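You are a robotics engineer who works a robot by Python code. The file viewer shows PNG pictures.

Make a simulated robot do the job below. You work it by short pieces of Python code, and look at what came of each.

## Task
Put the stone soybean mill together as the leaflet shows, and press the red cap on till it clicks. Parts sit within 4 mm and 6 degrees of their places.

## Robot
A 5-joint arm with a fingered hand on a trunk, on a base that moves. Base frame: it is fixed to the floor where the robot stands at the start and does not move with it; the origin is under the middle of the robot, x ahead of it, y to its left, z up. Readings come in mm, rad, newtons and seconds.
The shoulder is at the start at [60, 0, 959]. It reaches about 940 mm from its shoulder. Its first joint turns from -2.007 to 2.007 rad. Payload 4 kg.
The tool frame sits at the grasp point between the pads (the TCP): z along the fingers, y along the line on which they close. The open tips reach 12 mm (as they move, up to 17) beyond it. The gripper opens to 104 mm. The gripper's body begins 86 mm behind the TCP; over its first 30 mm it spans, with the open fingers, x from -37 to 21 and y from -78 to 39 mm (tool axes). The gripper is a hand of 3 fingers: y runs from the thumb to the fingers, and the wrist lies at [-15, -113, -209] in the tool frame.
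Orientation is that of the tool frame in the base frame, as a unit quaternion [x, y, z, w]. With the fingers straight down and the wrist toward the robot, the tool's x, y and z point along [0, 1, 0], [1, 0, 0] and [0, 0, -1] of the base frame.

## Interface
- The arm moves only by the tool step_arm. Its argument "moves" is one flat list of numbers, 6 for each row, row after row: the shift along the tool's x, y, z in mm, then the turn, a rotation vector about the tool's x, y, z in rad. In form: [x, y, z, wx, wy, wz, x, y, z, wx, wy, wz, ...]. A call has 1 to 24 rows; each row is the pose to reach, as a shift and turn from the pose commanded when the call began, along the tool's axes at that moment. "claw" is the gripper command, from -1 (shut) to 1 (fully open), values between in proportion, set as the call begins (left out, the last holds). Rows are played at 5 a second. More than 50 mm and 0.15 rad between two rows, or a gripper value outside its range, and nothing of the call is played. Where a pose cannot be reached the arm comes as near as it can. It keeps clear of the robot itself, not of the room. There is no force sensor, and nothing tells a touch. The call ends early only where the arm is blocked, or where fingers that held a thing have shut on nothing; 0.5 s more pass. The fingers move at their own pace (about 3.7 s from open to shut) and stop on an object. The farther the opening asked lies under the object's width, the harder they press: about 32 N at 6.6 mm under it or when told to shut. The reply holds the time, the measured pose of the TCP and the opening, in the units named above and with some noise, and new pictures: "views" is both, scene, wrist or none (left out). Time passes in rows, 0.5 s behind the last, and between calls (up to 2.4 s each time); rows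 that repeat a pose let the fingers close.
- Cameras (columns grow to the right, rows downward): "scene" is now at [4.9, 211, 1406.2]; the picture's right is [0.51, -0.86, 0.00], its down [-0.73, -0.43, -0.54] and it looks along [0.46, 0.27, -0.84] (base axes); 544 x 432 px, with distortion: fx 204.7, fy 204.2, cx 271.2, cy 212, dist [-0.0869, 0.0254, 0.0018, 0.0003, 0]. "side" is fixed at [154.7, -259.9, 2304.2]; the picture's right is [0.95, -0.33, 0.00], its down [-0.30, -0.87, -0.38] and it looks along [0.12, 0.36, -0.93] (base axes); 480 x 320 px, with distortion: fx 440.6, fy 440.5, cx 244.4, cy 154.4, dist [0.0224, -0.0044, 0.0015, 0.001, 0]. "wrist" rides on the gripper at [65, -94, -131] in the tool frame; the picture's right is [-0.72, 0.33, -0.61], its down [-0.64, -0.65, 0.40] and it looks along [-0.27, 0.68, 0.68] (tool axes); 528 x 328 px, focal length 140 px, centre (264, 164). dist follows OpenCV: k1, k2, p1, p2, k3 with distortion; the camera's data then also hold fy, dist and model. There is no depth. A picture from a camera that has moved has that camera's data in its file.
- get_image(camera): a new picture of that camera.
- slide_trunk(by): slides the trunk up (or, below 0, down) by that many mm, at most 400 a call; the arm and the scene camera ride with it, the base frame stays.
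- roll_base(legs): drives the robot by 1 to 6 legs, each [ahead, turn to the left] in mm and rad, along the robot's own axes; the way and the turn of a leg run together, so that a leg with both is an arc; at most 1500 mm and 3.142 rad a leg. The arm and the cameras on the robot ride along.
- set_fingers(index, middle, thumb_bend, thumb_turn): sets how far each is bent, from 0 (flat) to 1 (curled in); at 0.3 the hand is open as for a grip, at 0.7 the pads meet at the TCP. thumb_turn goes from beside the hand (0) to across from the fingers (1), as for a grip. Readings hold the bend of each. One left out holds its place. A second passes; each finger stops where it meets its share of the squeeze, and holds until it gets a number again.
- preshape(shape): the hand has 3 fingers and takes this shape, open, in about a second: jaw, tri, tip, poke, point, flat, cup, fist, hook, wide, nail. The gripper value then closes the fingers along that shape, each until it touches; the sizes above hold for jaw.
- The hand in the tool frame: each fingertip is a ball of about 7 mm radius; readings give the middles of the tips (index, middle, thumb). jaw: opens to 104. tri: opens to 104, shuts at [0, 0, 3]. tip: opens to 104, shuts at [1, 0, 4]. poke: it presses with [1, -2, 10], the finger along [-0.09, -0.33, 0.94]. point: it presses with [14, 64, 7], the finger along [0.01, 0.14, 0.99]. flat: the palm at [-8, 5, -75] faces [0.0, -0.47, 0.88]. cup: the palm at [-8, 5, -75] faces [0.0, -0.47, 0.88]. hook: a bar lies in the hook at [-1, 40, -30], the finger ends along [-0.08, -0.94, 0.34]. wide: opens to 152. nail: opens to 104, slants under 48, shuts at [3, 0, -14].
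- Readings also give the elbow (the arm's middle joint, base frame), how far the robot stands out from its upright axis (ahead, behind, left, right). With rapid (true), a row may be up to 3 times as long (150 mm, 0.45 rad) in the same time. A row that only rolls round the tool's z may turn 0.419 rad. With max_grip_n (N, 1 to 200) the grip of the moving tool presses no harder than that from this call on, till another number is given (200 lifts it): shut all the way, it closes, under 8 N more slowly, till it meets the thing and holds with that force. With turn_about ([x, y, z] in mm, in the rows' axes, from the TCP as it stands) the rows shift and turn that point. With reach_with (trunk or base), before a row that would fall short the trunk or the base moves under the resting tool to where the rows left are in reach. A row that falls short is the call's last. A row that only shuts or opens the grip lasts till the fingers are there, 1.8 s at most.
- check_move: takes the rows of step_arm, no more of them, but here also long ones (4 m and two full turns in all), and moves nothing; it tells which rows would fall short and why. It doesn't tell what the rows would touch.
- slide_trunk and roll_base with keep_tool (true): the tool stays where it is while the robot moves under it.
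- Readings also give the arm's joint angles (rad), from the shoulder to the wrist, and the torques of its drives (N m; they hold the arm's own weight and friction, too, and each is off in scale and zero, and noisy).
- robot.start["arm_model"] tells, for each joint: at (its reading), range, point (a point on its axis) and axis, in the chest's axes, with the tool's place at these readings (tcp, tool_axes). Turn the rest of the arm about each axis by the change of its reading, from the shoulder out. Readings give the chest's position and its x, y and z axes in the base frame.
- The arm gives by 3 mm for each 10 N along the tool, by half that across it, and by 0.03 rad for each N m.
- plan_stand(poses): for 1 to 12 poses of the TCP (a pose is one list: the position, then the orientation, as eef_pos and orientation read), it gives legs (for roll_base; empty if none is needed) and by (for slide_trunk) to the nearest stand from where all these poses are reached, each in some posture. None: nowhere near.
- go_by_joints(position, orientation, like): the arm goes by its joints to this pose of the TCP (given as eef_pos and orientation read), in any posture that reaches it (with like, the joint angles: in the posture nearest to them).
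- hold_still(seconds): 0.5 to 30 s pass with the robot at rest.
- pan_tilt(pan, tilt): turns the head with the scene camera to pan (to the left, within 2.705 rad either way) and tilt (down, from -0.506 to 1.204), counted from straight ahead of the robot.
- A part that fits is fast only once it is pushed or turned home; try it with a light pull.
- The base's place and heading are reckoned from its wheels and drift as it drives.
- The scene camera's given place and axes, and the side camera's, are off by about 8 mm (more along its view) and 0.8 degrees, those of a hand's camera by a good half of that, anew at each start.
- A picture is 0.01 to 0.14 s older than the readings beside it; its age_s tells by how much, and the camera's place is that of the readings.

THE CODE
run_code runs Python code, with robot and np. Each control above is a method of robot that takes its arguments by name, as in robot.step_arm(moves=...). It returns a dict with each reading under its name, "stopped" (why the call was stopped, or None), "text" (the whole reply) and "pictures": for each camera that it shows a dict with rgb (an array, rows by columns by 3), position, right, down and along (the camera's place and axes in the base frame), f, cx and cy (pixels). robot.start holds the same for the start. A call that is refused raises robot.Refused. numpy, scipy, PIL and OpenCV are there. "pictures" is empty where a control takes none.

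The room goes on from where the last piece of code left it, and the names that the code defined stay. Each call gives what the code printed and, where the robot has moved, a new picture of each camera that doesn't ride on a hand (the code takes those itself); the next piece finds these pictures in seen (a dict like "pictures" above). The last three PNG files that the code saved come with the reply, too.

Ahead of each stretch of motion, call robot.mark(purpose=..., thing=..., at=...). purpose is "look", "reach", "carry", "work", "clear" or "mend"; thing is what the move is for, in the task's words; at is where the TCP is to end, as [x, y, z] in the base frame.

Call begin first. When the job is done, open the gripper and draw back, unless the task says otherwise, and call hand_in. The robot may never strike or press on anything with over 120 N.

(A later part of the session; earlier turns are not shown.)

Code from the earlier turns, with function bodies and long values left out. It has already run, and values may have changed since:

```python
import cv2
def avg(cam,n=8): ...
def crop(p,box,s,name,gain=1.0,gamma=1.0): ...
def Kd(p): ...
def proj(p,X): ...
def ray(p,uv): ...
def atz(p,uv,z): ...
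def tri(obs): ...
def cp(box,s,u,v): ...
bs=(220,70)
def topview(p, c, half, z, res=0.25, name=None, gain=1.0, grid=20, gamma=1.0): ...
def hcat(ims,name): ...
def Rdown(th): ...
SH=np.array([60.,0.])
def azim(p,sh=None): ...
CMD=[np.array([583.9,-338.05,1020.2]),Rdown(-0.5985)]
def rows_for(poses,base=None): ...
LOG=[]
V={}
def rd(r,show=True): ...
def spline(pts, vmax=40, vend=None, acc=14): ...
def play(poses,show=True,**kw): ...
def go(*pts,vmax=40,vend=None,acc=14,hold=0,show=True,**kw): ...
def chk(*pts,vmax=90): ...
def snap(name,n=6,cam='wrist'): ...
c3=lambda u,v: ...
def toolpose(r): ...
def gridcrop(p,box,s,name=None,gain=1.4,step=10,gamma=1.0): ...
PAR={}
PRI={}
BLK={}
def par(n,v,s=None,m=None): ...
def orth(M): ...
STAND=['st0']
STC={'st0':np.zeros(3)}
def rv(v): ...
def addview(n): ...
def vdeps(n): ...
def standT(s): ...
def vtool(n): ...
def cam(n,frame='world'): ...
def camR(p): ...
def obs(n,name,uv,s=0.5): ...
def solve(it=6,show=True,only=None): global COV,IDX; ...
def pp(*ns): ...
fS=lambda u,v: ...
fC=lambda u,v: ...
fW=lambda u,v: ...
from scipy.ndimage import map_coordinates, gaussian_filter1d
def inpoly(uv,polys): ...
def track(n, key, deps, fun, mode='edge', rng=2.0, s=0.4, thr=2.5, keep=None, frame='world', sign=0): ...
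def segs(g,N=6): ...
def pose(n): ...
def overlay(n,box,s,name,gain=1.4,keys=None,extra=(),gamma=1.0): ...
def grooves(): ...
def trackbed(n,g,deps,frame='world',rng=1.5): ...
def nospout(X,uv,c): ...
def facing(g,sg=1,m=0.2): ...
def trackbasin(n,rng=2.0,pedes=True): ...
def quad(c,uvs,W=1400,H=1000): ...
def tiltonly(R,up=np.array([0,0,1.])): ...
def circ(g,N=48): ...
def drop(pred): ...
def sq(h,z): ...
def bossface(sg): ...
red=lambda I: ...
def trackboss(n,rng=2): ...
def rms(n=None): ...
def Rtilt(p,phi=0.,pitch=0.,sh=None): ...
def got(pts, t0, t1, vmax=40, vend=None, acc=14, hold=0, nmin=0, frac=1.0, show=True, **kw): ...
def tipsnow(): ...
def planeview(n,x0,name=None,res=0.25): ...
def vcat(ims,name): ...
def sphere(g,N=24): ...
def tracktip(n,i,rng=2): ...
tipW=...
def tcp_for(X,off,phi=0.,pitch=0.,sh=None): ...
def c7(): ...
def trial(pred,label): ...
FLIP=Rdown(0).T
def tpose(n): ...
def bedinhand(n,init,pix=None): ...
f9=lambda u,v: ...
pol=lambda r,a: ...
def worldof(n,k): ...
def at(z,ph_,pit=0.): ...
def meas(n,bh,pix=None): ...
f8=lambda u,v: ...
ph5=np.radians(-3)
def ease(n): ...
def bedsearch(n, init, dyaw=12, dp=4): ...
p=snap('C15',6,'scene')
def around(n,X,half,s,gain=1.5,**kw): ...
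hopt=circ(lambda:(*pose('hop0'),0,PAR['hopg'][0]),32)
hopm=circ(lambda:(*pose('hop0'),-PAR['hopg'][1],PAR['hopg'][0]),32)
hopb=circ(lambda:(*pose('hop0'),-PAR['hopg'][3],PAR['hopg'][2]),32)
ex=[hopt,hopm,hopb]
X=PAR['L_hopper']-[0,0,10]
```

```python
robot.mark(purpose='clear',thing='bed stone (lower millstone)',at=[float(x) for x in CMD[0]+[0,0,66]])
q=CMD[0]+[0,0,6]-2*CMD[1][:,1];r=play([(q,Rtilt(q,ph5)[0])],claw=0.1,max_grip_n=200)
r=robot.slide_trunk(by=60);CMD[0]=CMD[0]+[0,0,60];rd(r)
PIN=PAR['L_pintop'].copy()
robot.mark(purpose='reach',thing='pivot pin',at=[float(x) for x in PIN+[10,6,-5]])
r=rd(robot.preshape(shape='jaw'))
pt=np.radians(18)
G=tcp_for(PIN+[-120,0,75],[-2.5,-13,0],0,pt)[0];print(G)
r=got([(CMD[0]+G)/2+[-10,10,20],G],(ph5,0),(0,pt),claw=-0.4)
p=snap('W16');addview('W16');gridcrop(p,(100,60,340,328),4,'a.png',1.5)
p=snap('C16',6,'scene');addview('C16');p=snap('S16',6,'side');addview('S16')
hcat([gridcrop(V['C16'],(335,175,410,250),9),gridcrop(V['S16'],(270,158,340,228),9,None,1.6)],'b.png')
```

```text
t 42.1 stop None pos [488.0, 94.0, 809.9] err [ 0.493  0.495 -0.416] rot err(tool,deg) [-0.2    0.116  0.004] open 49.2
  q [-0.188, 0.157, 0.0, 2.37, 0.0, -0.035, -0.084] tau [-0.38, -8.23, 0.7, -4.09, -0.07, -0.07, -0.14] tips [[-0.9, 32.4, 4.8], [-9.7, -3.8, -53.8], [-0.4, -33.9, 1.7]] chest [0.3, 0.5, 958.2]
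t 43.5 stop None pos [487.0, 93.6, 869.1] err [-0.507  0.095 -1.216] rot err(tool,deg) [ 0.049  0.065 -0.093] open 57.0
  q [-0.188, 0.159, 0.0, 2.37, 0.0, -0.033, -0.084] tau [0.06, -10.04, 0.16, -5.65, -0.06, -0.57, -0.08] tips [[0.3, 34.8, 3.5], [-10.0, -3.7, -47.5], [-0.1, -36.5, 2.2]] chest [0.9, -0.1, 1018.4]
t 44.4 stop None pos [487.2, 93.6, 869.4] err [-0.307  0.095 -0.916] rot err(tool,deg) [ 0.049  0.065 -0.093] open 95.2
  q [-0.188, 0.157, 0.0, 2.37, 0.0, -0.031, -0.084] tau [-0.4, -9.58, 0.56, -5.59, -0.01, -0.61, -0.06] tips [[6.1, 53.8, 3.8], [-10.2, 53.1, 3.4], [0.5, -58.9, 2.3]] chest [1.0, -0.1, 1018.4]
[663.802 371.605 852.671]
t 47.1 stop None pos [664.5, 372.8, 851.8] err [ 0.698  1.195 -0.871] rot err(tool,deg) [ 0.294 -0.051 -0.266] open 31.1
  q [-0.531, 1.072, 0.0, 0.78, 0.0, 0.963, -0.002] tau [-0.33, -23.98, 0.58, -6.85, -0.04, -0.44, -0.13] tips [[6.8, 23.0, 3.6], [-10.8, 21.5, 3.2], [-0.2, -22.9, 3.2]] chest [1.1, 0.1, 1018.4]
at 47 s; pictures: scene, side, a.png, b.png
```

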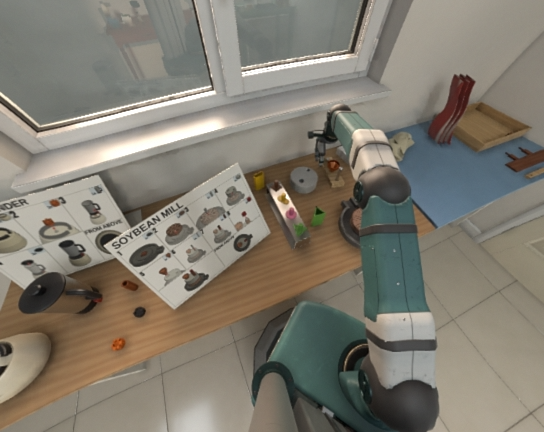

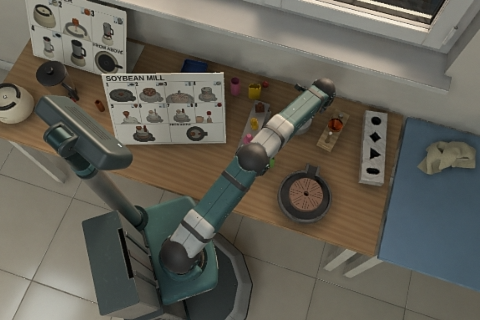

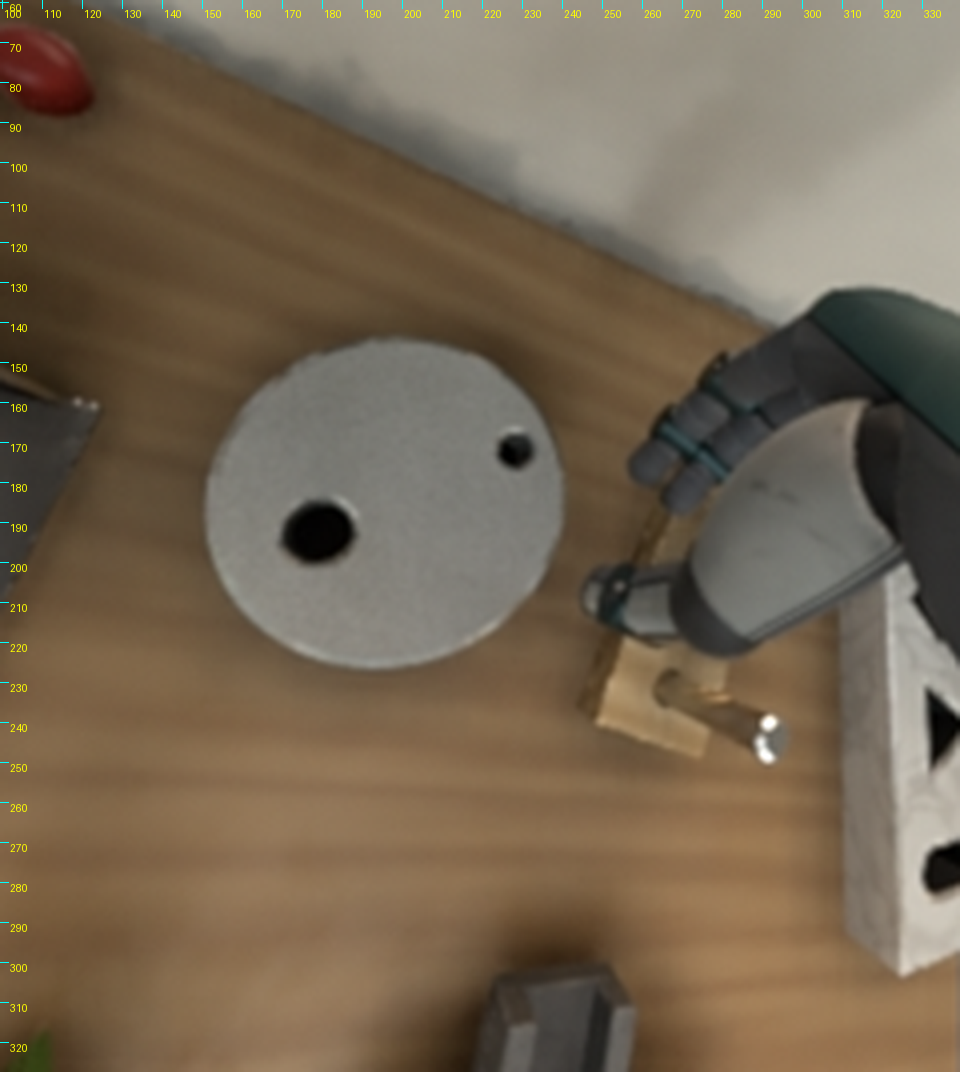

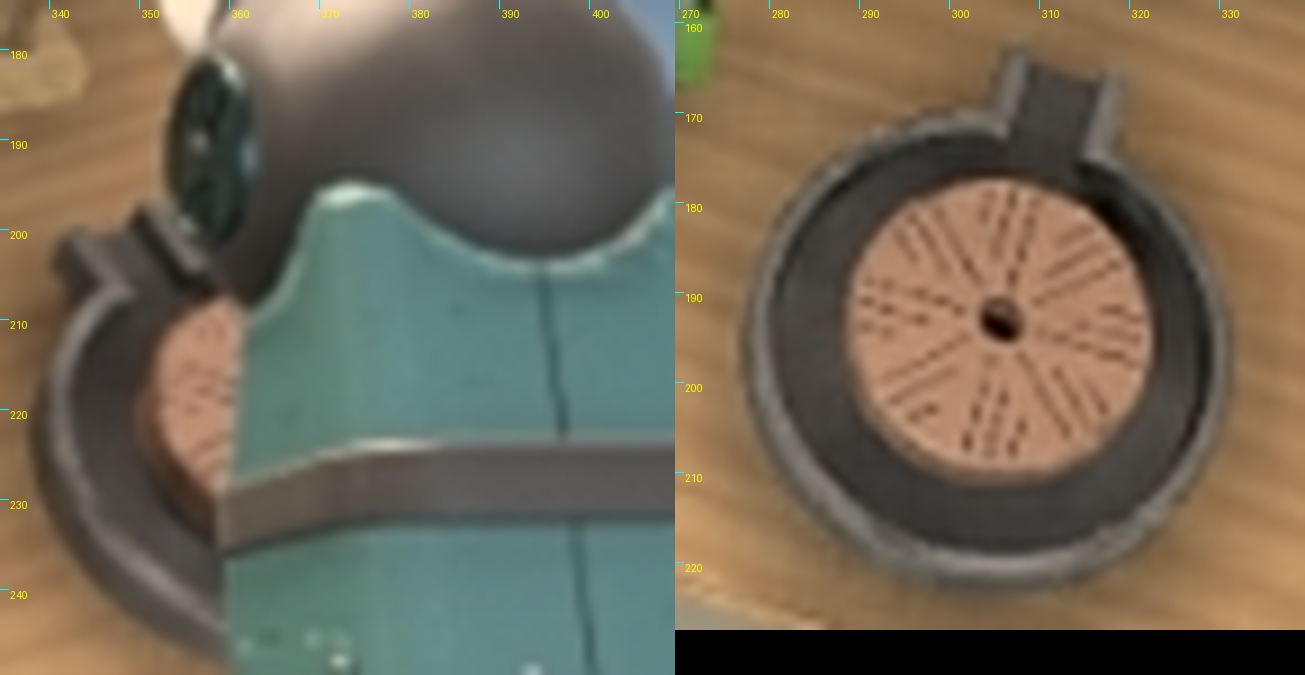

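```python
f16=lambda u,v:cp((100,60),4,u,v)
for k,uv in {'runhop':(320,531),'runrod':(515,449),'rodtop':(771,738),'rodbot':(668,689),'rackA':(703,757),'blkA':(903,975),'spout':(634,1003)}.items():
    if k!='blkA':obs('W16',k,f16(*uv),0.8)
for n in ('W16',):
    for i in (0,1):tracktip(n,i,2)
solve(3)
a,b=PAR['L_runhop'],PAR['L_runrod'];d=(b-a)/np.linalg.norm(b-a)
par('run0',list(a+30*d)+[0,0,np.arctan2(d[1],d[0])],[300,300,300,1e-4,1e-4,1]);par('rung',[30,44,12,7.7,60,2.5,48],[5,5,3,3,3,.5,8])
def runfuns(g):
    G_=lambda:PAR['rung']
    def h(i,sg):
        def f():
            t,R=g();return t+R@[sg*G_()[i],0,0],R,-0.5,G_()[2+i]
        return f
    return {'rh':circ(h(0,-1),20),'rr':circ(h(1,1),16),'rt':circ(lambda:(*g(),-G_()[5],G_()[4])),'rb':circ(lambda:(*g(),-G_()[6],G_()[4]))}
def trackrun(n,k,frame='world',rng=2,parts=('rh','rr','rt','rb')):
    g=(lambda:pose(k)) if frame=='world' else (lambda:tpose(k));F=runfuns(g);o=[]
    for nm in parts:
        keep={'rt':facing(lambda:g()[0],-1,0.0),'rb':facing(lambda:g()[0],1,0.25)}.get(nm)
        o.append(int(track(n,nm,[k,'rung'],F[nm],rng=rng,s={'rh':.5,'rr':.5,'rt':.4,'rb':.7}[nm],keep=keep,frame=frame)))
    return o
V['W16']['mask']=[[(243,220),(243,200),(255,170),(283,145),(300,128),(528,100),(528,328),(330,240),(260,230)]]
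for it in range(3):
    print([trackrun(n,'run0',rng=(2.5 if n[0]=='W' else 1.5)-it*.3,parts=('rh','rr','rt','rb') if n in('W16',) else ('rt','rb')) for n in ('W16','W11','W13','S0','C0')]);solve(2)
pp('run0','rung','m_wrist','v_W16','L_rodtop','L_rodbot','L_pintop','basin');rms('W16')
N_=np.array([.593,.805,0]);U_=np.array([.805,-.593,0])
X,e=tri([(cam('S0'),c3(1345,272)),(cam('C0'),(396.5,77))]);print('sill',X,e,X@N_,X@U_)
X,e=tri([(cam('S0'),c3(1340,281)),(cam('C0'),(395,83)),(cam('W11'),fW(1368,78))]);print('sill low',X,e,X@N_,X@U_)
overlay('W16',(0,0,400,328),4,'a.png',1.5)
hcat([around(n,PAR['run0'][:3]-[0,0,20],h,s) for n,h,s in (('W11',50,5),('W13',50,5),('C0',25,10))],'b.png')
```

```text
chi2/n 0.31 1799
[[20, 16, 47, 0], [16, 18], [15, 18], [25, 19], [26, 18]]
chi2/n 0.33 2037
[[20, 16, 48, 0], [16, 18], [15, 17], [25, 19], [24, 17]]
chi2/n 0.33 2034
[[20, 16, 48, 0], [16, 18], [15, 17], [25, 19], [25, 19]]
chi2/n 0.33 2037
run0 [611.906 409.598 790.978  -0.      0.      0.027] +- [0.992 0.653 1.2   0.    0.    0.006]
rung [30.232 41.92  10.101  6.912 58.74   2.488 48.676] +- [0.245 0.383 0.145 0.203 0.224 0.498 0.727]
m_wrist [ 1.444 -1.758 -5.367 -0.003 -0.001 -0.004] +- [0.565 0.533 1.037 0.002 0.002 0.002]
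v_W16 [-0.514  0.398 -0.078 -0.     0.     0.001] +- [0.565 0.579 0.58  0.002 0.002 0.002]
L_rodtop [685.33 282.42 840.95] +- [1.326 0.759 1.087]
L_rodbot [687.352 281.778 765.959] +- [1.207 0.908 1.265]
L_pintop [776.394 362.307 781.417] +- [2.079 2.08  2.564]
basin [524.157 103.438 738.268  -0.     -0.      0.933] +- [0.704 0.415 0.861 0.    0.    0.013]
{'tip0': 0.51, 'tip1': 2.05, 'rh': 0.38, 'rr': 0.3, 'rt': 1.07}
sill [1057.319  233.532 1021.952] [np.float64(0.35946276732050864), np.float64(0.3594627673205203)] 814.9831900658019 712.6570323144327
sill low [1058.152  230.463 1001.958] [np.float64(2.797196675596131), np.float64(3.766619801653483), np.float64(1.5017424984098215)] 813.0065536743703 715.147649602748
at 47 s; pictures: a.png, b.png
```

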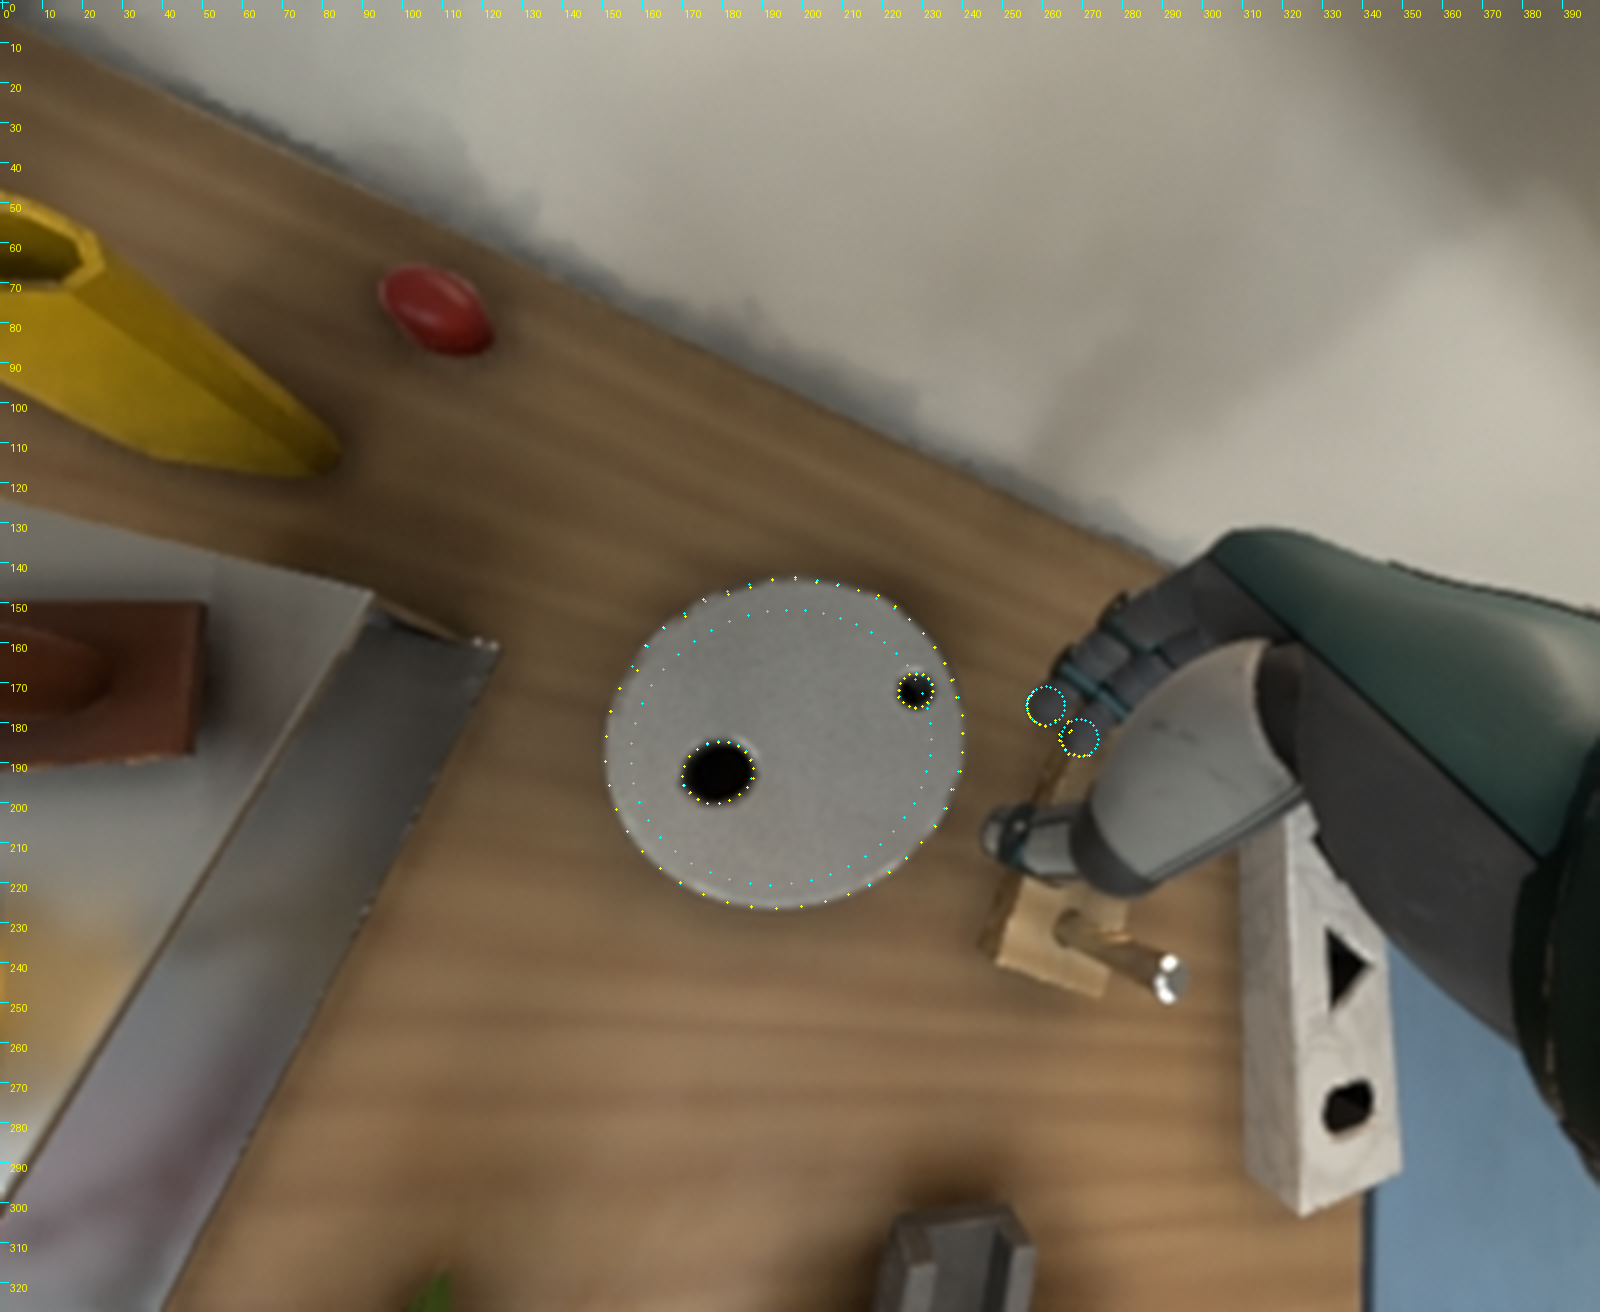

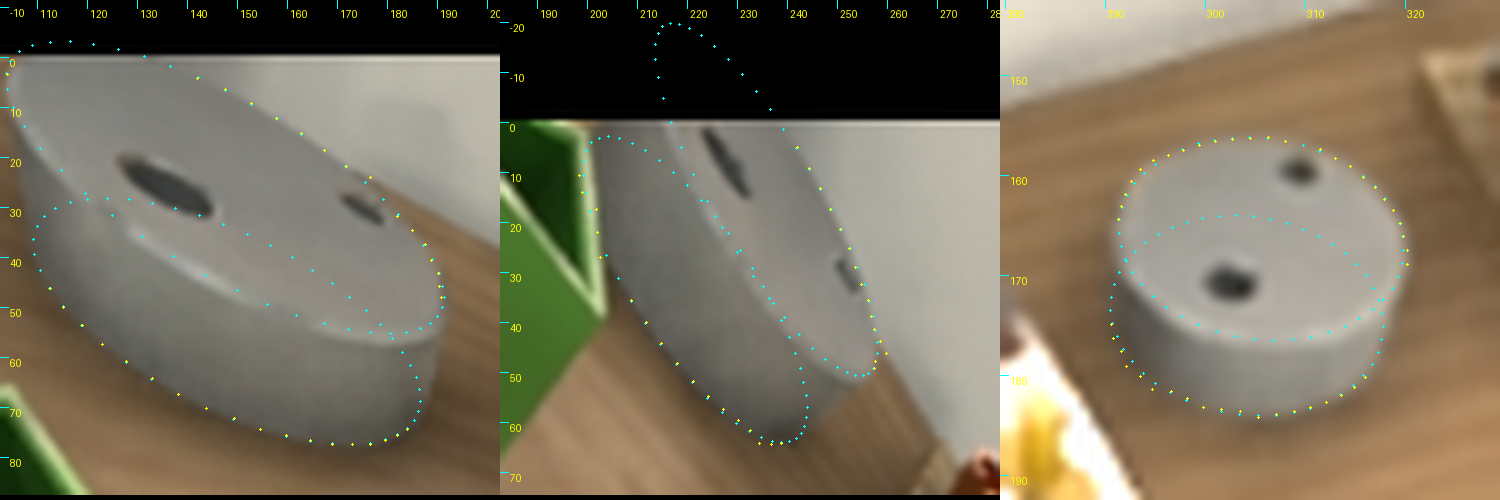

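```python
drop(lambda k:k[0]=='tr' and ((k[2]=='rt' and k[1] in('W11','W13','C0')) or (k[1]=='W16' and k[2]=='tip1')))
BASE=np.array([0.,0.,0.]);CHOFF=np.array([1.0,0.0])
def roll(legs,name):
    global SH,BASE
    r0=LOG[-1];r=robot.roll_base(legs=legs)
    hd=lambda r:np.arctan2(r['chest axes'][0][1],r['chest axes'][0][0])
    dh=hd(r)-hd(r0);Rz=rv([0,0,dh]);c0=np.array(r0['chest position'])*[1,1,0];c1=np.array(r['chest position'])*[1,1,0]
    T_=lambda x:Rz@(np.array(x,float)-c0)+c1
    CMD[0]=T_(CMD[0]);CMD[1]=Rz@CMD[1];SH=T_([*SH,0])[:2];BASE=np.r_[T_([*BASE[:2],0])[:2],BASE[2]+dh]
    ts,Rs=standT(STAND[0]);STC[name]=c1;e=ts+Rs@c1-c1;par(name,[e[0],e[1],PAR[STAND[0]][2]],[15,15,.03]);STAND[0]=name
    print('base',BASE,r['robot x, y, heading'],r['stopped']);return rd(r)
r=roll([[120,0]],'st1')
r=rd(robot.set_fingers(index=0.70,middle=0.70,thumb_bend=0.5));print(r['bend'])
p=snap('W17');addview('W17');gridcrop(p,(100,100,380,328),5,'a.png',1.5)
vcat([planeview('W17',lambda Y,Z:0*Y+8)],'b.png');print(tipsnow())
```

```text
base [120.4     0.501  -0.001] [120.4, 0.2, -0.001] None
t 48.5 stop None pos [786.3, 373.1, 850.8] err [ 1.838  1.459 -1.871] rot err(tool,deg) [-0.059  0.047 -0.063] open 31.1
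  q [-0.531, 1.063, 0.0, 0.796, 0.0, 0.949, 0.0] tau [-0.59, -23.47, 0.32, -7.21, -0.04, -0.3, -0.07] tips [[6.8, 23.0, 3.6], [-10.8, 21.5, 3.2], [-0.2, -22.9, 3.2]] chest [121.5, 0.6, 1019.2]
t 49.5 stop None pos [786.0, 373.0, 851.1] err [ 1.538  1.359 -1.571] rot err(tool,deg) [-0.059  0.047 -0.063] open 26.8
  q [-0.531, 1.063, 0.0, 0.796, 0.0, 0.949, 0.0] tau [-0.27, -23.21, 0.36, -7.33, -0.11, -0.29, -0.11] tips [[6.1, 7.0, 4.3], [-11.3, 7.3, 4.1], [-1.4, -34.1, 3.2]] chest [121.2, 0.5, 1019.2]
[0.7, 0.7, 0.55, 1.0]
[[  5.934   8.159   4.364]
 [-11.558   8.344   4.303]
 [ -1.362 -32.971   4.059]]
at 50 s; pictures: scene, side, a.png, b.png
```

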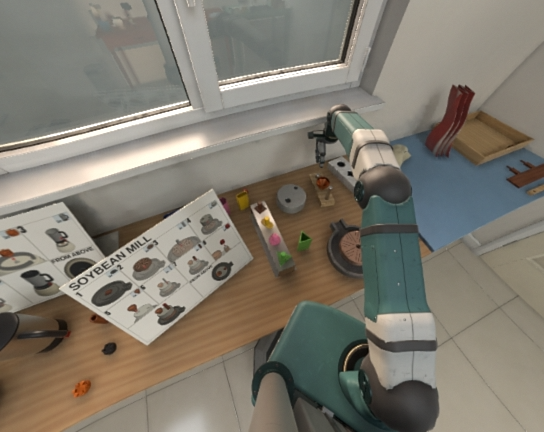

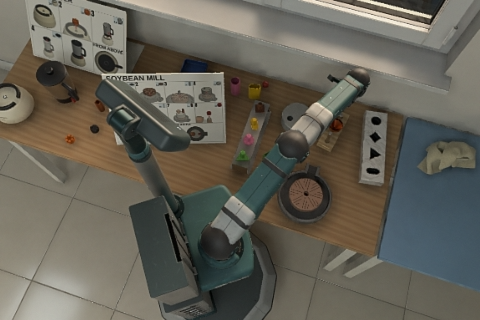

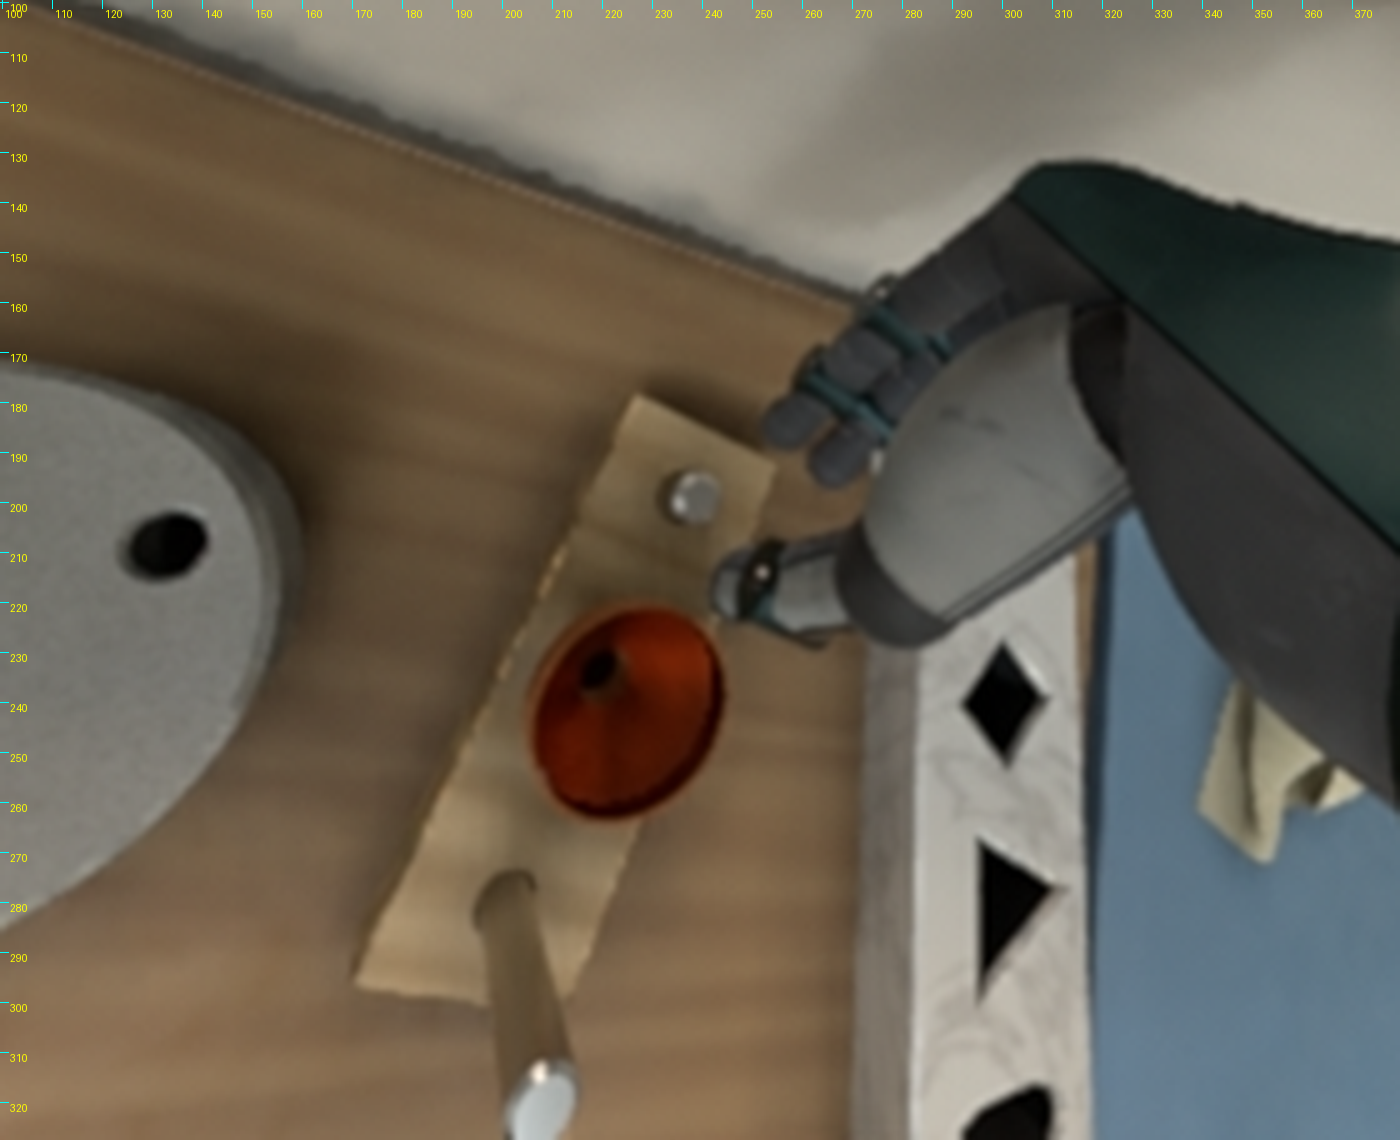

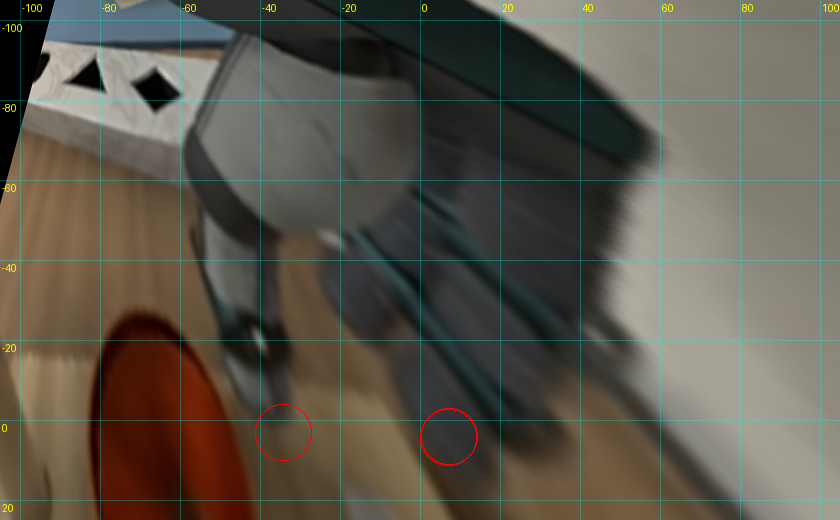

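```python
f17=lambda u,v:cp((100,100),5,u,v)
for k,uv in {'runrod':(167,546),'rodtop':(543,1105),'rodbot':(505,902),'rackB':(777,465),'pintop':(696,497),'sq':(1005,704),'triA':(979,1003),'triC':(979,837),'triB':(1060,889)}.items():obs('W17',k,f17(*uv),0.8 if k[:3]!='tri' else 1.5)
obs('W17','rackC',f17(637,394),.8);obs('S0','rackC',fS(528,113));obs('C0','rackC',fC(93,228));obs('W17','rackD',f17(353,985),.8);obs('W16','rackD',f16(594,722),.8);obs('W11','rackD',fW(864,352),.8)
BLK[('c','rackz')]=(['L_rack'+k for k in 'ABCD']+['L_rodbot'],lambda:np.array([PAR[k][2]-PAR['L_rackA'][2] for k in ('L_rackB','L_rackC','L_rackD','L_rodbot')])/0.3)
PAR['hopg'][0]=27.7;solve(3)
V['W17']['mask']=[[(240,225),(240,205),(250,205),(250,180),(283,145),(300,128),(528,100),(528,328),(330,240),(260,232)]]
for it in range(3):
    print(track('W17','hopt',['hop0','hopg'],hopt,red,rng=3-it*.5,s=.5,thr=.7),[track(n,'hopt',['hop0','hopg'],hopt,red,rng=rg,s=.6,thr=.7,keep=facing(lambda:PAR['hop0'],-1,0.1)) for n,rg in (('W1',3),('S0',1.3),('C0',1.3),('W11',2.5),('W14',2.5))],trackrun('W17','run0',rng=3,parts=('rr',)),tracktip('W17',0),tracktip('W17',1));solve(2)
pp('st1','v_W17','m_wrist','hop0','hopg','L_pintop','L_rackA','L_rackB','L_rackC','L_rackD','L_rodtop','L_rodbot');rms('W17')
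r=rd(robot.set_fingers(index=0.76,middle=0.76));print(r['bend'])
p=snap('W18');addview('W18');hcat([overlay('W17',(195,160,285,270),8,None,1.5),gridcrop(p,(195,160,285,270),8,None,1.5)],'a.png')
```

```text
chi2/n 0.31 2003
19 [np.int64(7), np.int64(12), np.int64(14), np.int64(15), np.int64(11)] [16] 10 11
chi2/n 0.34 2118
24 [np.int64(7), np.int64(15), np.int64(15), np.int64(16), np.int64(11)] [16] 10 11
chi2/n 0.34 2128
32 [np.int64(8), np.int64(15), np.int64(15), np.int64(16), np.int64(14)] [16] 10 11
chi2/n 0.33 2140
st1 [-1.802  2.238 -0.003] +- [2.071 3.286 0.005]
v_W17 [-0.004  0.005  0.431 -0.001 -0.    -0.   ] +- [0.699 0.699 0.586 0.002 0.002 0.002]
m_wrist [ 1.531 -1.802 -5.424 -0.003 -0.001 -0.003] +- [0.555 0.512 1.006 0.002 0.002 0.002]
hop0 [733.127 321.927 802.9    -0.015   0.012   0.   ] +- [1.012 0.683 1.053 0.019 0.018 0.   ]
hopg [25.762  9.    16.    36.   ] +- [0.197 4.    4.    8.   ]
L_pintop [777.003 362.647 780.653] +- [1.452 1.198 1.884]
L_rackA [689.726 244.19  766.291] +- [1.003 0.781 1.003]
L_rackB [815.498 356.545 766.291] +- [1.434 1.119 1.04 ]
L_rackC [775.96  401.887 766.284] +- [1.561 1.298 1.045]
L_rackD [649.822 288.64  766.32 ] +- [1.118 0.946 1.034]
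L_rodtop [685.96  282.246 840.912] +- [1.05  0.684 0.97 ]
L_rodbot [686.857 281.33  766.251] +- [1.041 0.738 1.004]
{'hopt': 0.39, 'rr': 0.97, 'tip0': 0.9, 'tip1': 0.52}
t 50.4 stop None pos [786.0, 373.0, 851.1] err [ 1.538  1.359 -1.571] rot err(tool,deg) [-0.059  0.047 -0.063] open 15.3
  q [-0.531, 1.063, 0.0, 0.796, 0.0, 0.949, 0.0] tau [-0.17, -23.13, 0.69, -7.38, -0.05, -0.26, -0.12] tips [[4.9, -6.3, -5.0], [-10.0, -4.1, -6.8], [-1.4, -34.1, 3.2]] chest [121.2, 0.5, 1019.2]
[0.76, 0.76, 0.58, 1.0]
at 50 s; pictures: scene, side, a.png
```

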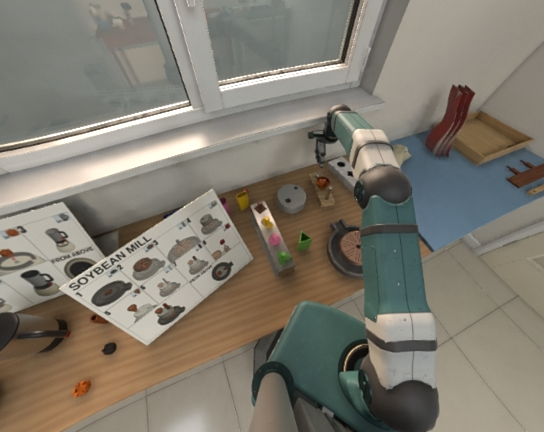

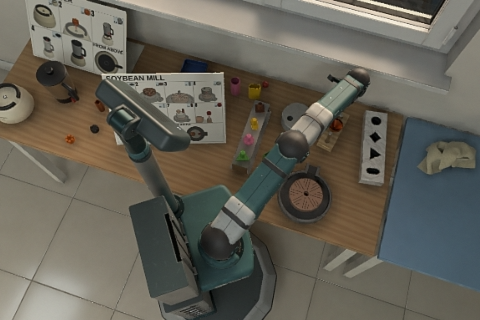

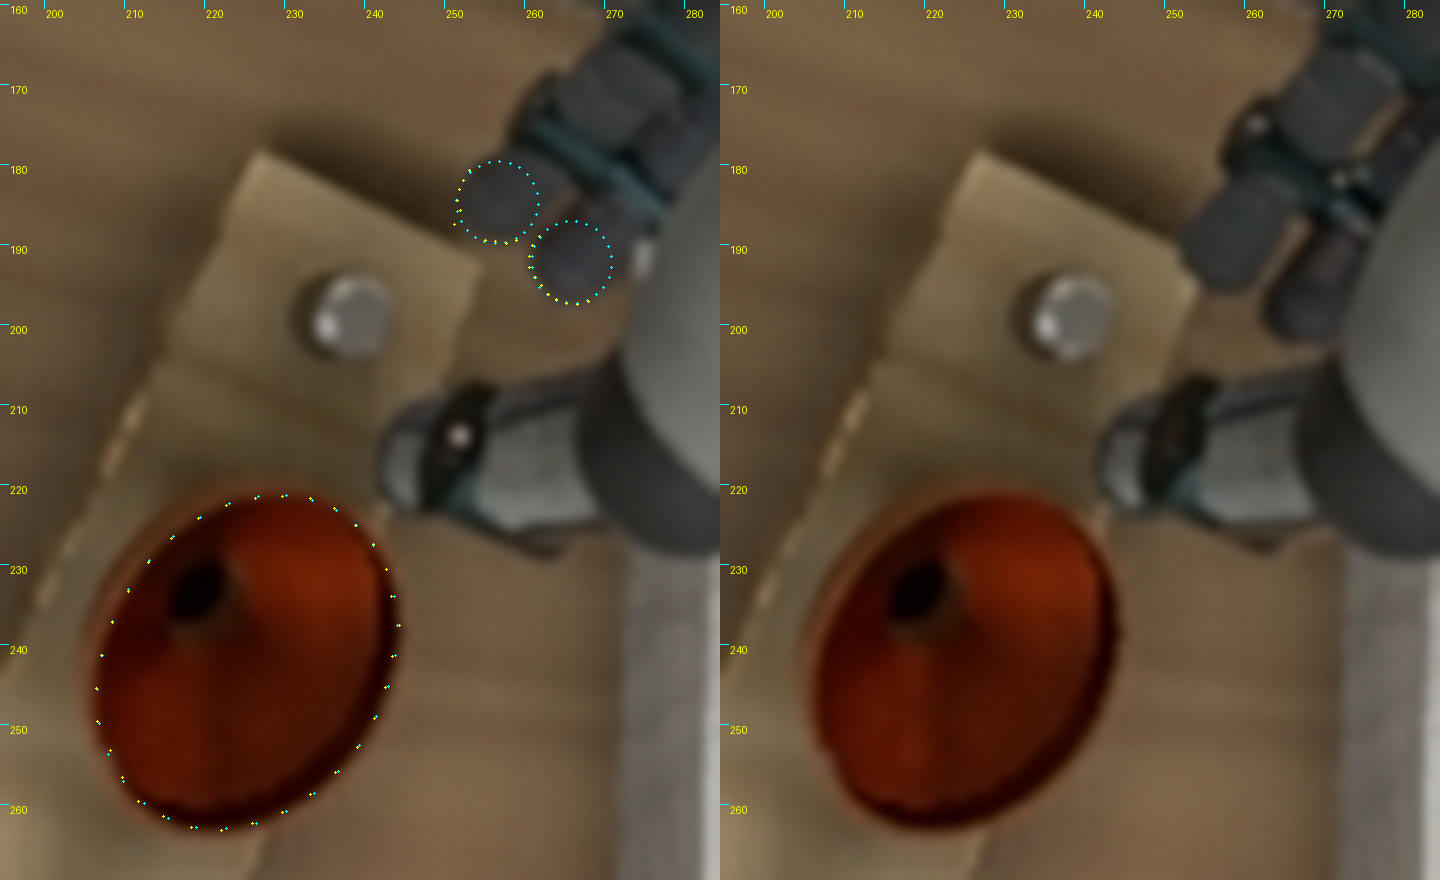

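```python
def toodo(X):
    ts,Rs=standT(STAND[0]);return Rs.T@(np.array(X,float)-ts)
def Eof(n): return toodo(vtool(n)[0])-V[n]['cmd'][0]
r=rd(robot.set_fingers(index=0.748,middle=0.758,thumb_bend=0.48))
F=np.array(r['fingertips']);h=np.array([0,-np.cos(pt),np.sin(pt)])
mid=(F[0]+F[1])/2;gap=(F[2]-mid)@h-27.4;off=mid+h*(11.9+gap*0.45);off[0]=-2.2;print(gap,off,Eof('W17'))
PIN=PAR['L_pintop'].copy();E=Eof('W17')
G=tcp_for(toodo([PIN[0],PIN[1],793])-E,off,0,pt)[0]
r=got([G+[0,0,25],G],(0,pt),(0,pt),vmax=14,acc=8,vend=5)
p=snap('W19');addview('W19');gridcrop(p,(200,140,330,290),8,'a.png',1.7)
```

```text
t 51.3 stop None pos [786.0, 373.0, 851.1] err [ 1.538  1.359 -1.571] rot err(tool,deg) [-0.059  0.047 -0.063] open 20.9
  q [-0.531, 1.063, 0.0, 0.796, 0.0, 0.949, 0.0] tau [-0.26, -23.31, 0.6, -7.46, 0.01, -0.36, -0.1] tips [[5.1, -1.9, -2.5], [-10.2, -2.2, -5.2], [-1.7, -36.8, 2.5]] chest [121.2, 0.5, 1019.2]
7.611471855537502 [ -2.2   -16.625   0.886] [1.091 0.413 0.091]
t 53.3 stop None pos [792.5, 370.9, 788.2] err [ 3.015 -0.959 -0.413] rot err(tool,deg) [ 0.039 -0.068 -0.233] open 20.9
  q [-0.527, 1.166, 0.0, 0.784, 0.0, 0.859, -0.005] tau [-0.37, -23.4, 0.5, -7.48, -0.02, -0.41, -0.07] tips [[5.1, -1.9, -2.5], [-10.2, -2.2, -5.2], [-1.7, -36.8, 2.5]] chest [121.2, 0.5, 1019.2]
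at 53 s; pictures: scene, side, a.png
```

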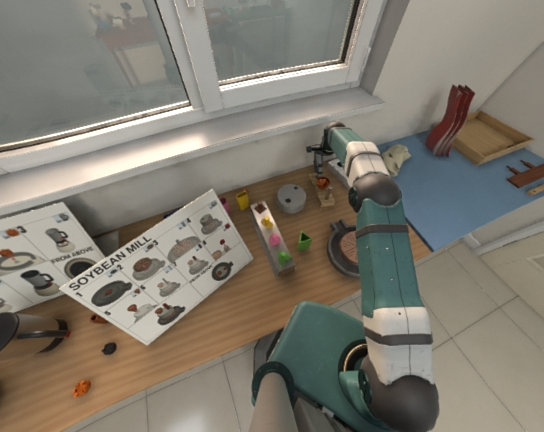

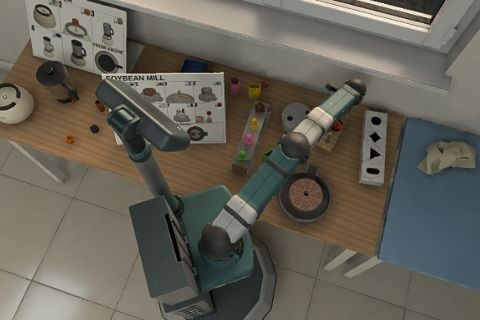

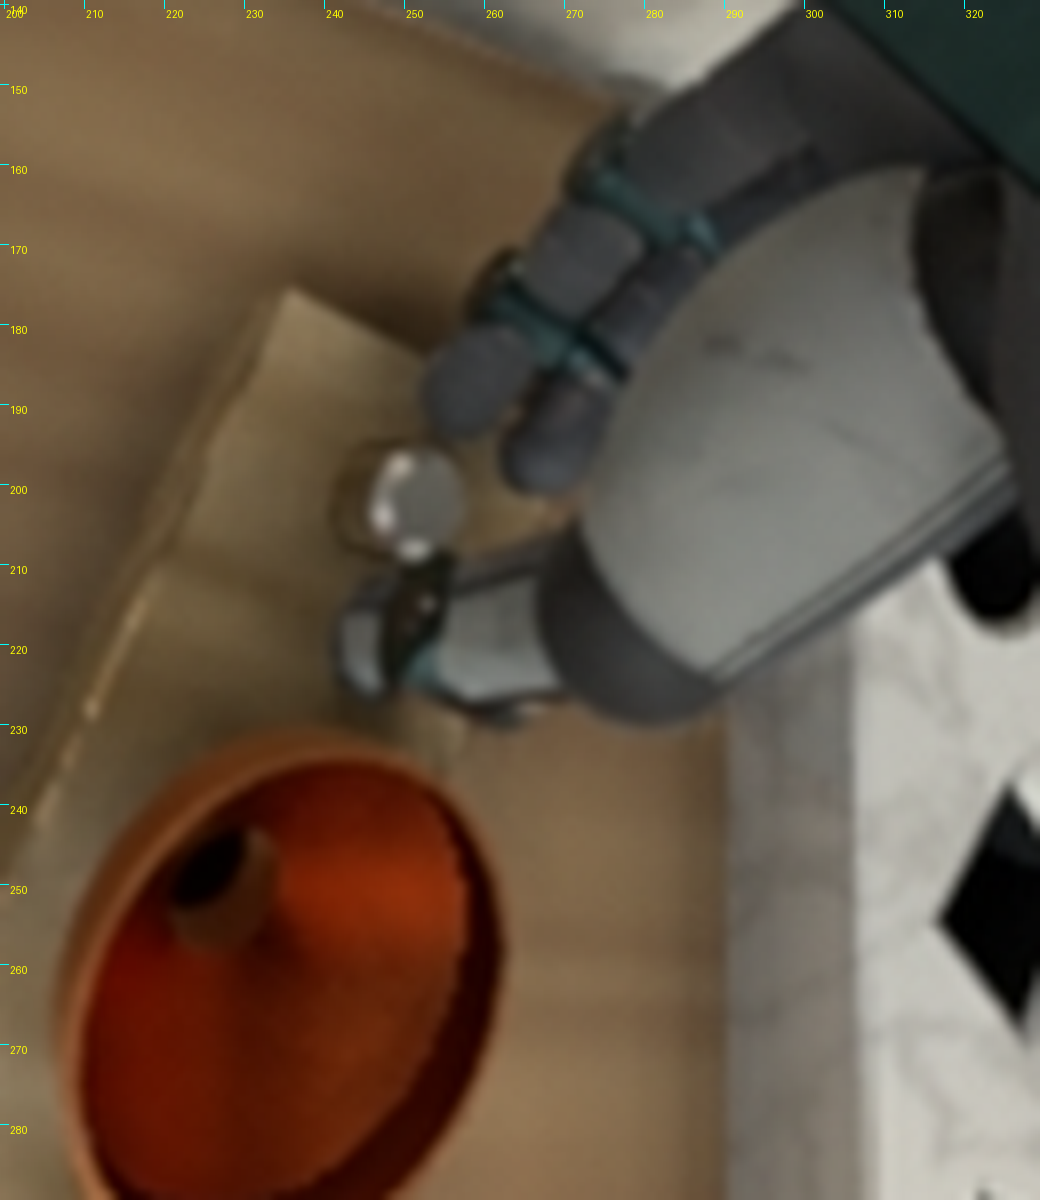

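```python
f19=lambda u,v:cp((200,140),8,u,v)
obs('W19','pintop',f19(418,502),.4);obs('W19','rackC',f19(290,286),.7);obs('W17','pintop',cp((195,160),8,353,316),.4)
V['W19']['mask']=V['W17']['mask']
solve(2)
for it in range(2):
    print(track('W19','hopt',['hop0','hopg'],hopt,red,rng=3-it*.5,s=1.0,thr=.7),tracktip('W19',0),tracktip('W19',1));solve(2)
pp('st1','v_W19','m_wrist','hop0','L_pintop','L_rackC','f0_W19','f1_W19');rms('W19')
t,R=vtool('W19');psi=Rtilt(CMD[0],0,pt)[1];Rl=Rdown(psi)
for f in (PAR['f0_W19'],PAR['f1_W19'],F[2],off):print((t+R@f-PAR['L_pintop'])@Rl)
print(Eof('W19'),'hop',(PAR['hop0'][:3]-PAR['L_pintop'])@Rl)
I3=np.eye(3)
overlay('W19',(225,170,285,240),16,'a.png',1.7,extra=[circ(lambda:(PAR['L_pintop'],I3,-1,7),24),circ(lambda:(PAR['L_pintop'],I3,PAR['L_rackA'][2]-PAR['L_pintop'][2],8),24)])
```

```text
chi2/n 0.33 2144
31 9 10
chi2/n 0.33 2194
31 8 11
chi2/n 0.33 2194
st1 [-2.078  1.574 -0.002] +- [1.95  3.161 0.005]
v_W19 [-0.453 -0.112 -0.231  0.     0.     0.   ] +- [0.522 0.541 0.577 0.002 0.002 0.002]
m_wrist [ 1.721 -1.841 -5.157 -0.002 -0.001 -0.003] +- [0.542 0.488 0.961 0.002 0.002 0.002]
hop0 [733.353 321.708 802.658  -0.01    0.011   0.   ] +- [0.959 0.666 0.989 0.016 0.015 0.   ]
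L_pintop [777.596 362.455 780.829] +- [1.151 0.849 1.574]
L_rackC [776.454 401.483 766.189] +- [1.313 1.077 1.026]
f0_W19 [ 5.532 -2.037 -2.256] +- [0.329 0.412 0.514]
f1_W19 [-9.758 -2.801 -4.554] +- [0.36  0.401 0.497]
{'hopt': 0.17, 'tip0': 0.38, 'tip1': 0.43}
[ 7.004 14.456 -9.975]
[ -8.283  14.468 -12.413]
[ -0.294 -20.071 -16.142]
[ -0.757  -0.375 -11.477]
[ 2.266 -0.416 -0.577] hop [-13.027 -58.72  -21.829]
at 53 s; pictures: a.png
```

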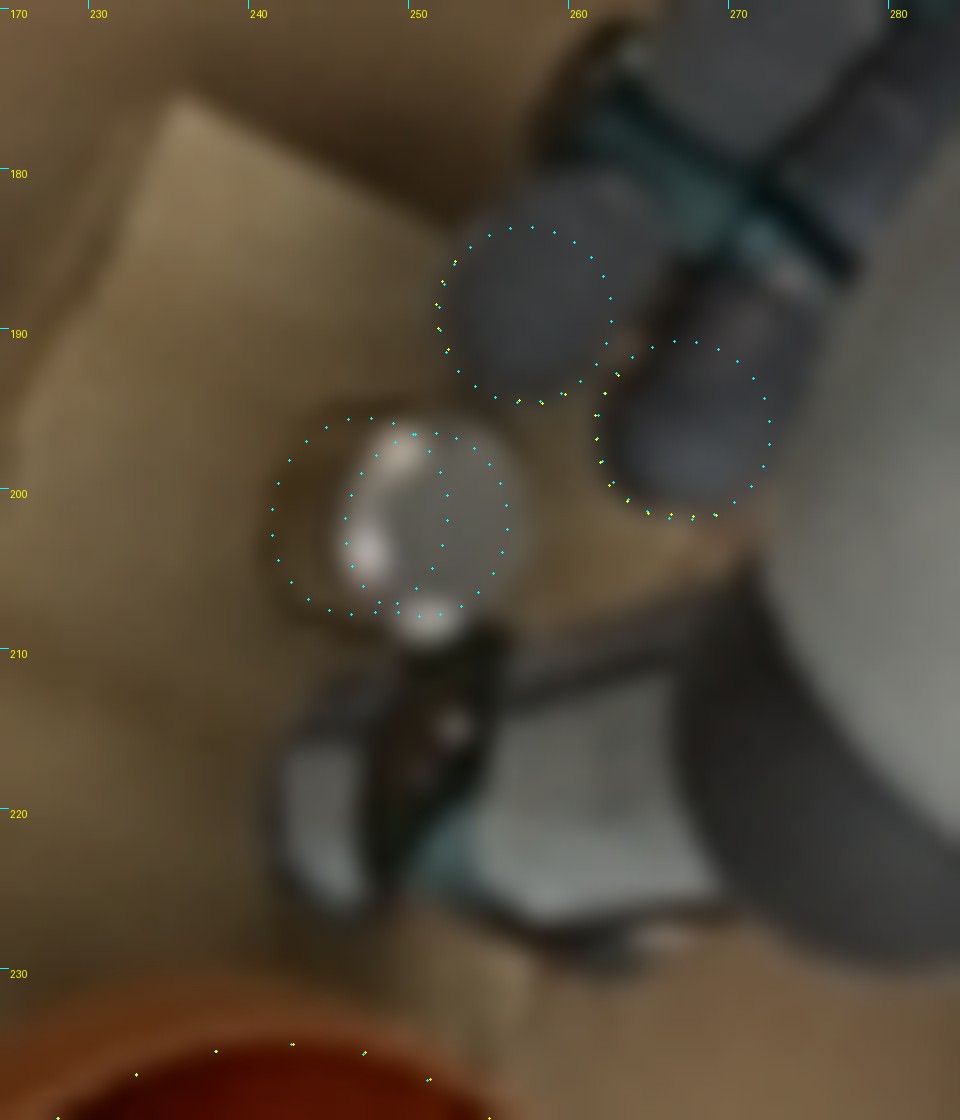

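```python
PIN=PAR['L_pintop'].copy();E=Eof('W19');pt2=np.radians(12.5);off2=off+[0,1.0,-.3]
G=tcp_for(toodo([PIN[0],PIN[1],774.7])-E,off2,0,pt2)[0]
X0=CMD[0]+CMD[1]@off2;X1=toodo([PIN[0],PIN[1],774.7])-E
P_=[]
for s,u in ((.15,.4),(.4,.8),(.65,1),(.87,1),(1,1)):
    X=X0+(X1-X0)*[u,u,s];P_.append(tcp_for(X,off2,0,pt+(pt2-pt)*u)[:2])
r=play(P_,max_grip_n=14)
p=snap('W20',4);addview('W20');im1=gridcrop(p,(225,160,295,260),8,None,1.7)
if abs(r['eef_pos'][2]-CMD[0][2])<2.5:
    r=rd(robot.set_fingers(index=0.77,middle=0.775,thumb_bend=0.62))
p=snap('W21',4);addview('W21');hcat([im1,gridcrop(p,(225,160,295,260),8,None,1.7)],'a.png');print(tipsnow())
```

```text
t 54.6 stop None pos [791.1, 372.3, 771.0] err [ 2.258 -0.008 -1.467] rot err(tool,deg) [-0.057 -0.031 -0.227] open 21.6
  q [-0.529, 1.101, 0.0, 0.972, 0.0, 0.641, -0.003] tau [-0.28, -23.37, 0.51, -7.08, 0.0, -0.5, -0.13] tips [[5.1, -1.9, -2.5], [-10.2, -2.2, -5.2], [-1.7, -36.8, 2.5]] chest [121.2, 0.5, 1019.2]
t 55.7 stop None pos [791.1, 372.3, 771.3] err [ 2.258 -0.008 -1.167] rot err(tool,deg) [-0.057 -0.031 -0.227] open 11.9
  q [-0.529, 1.101, 0.0, 0.97, 0.0, 0.642, -0.003] tau [-0.36, -22.69, 0.79, -6.74, -0.03, -0.5, -0.09] tips [[5.7, -7.2, -6.5], [-10.2, -6.9, -10.9], [0.1, -30.3, 3.8]] chest [121.2, 0.5, 1019.2]
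[[  4.401  -5.73   -6.446]
 [ -9.995  -5.737 -10.541]
 [  0.63  -29.164   4.895]]
at 56 s; pictures: scene, side, a.png
```

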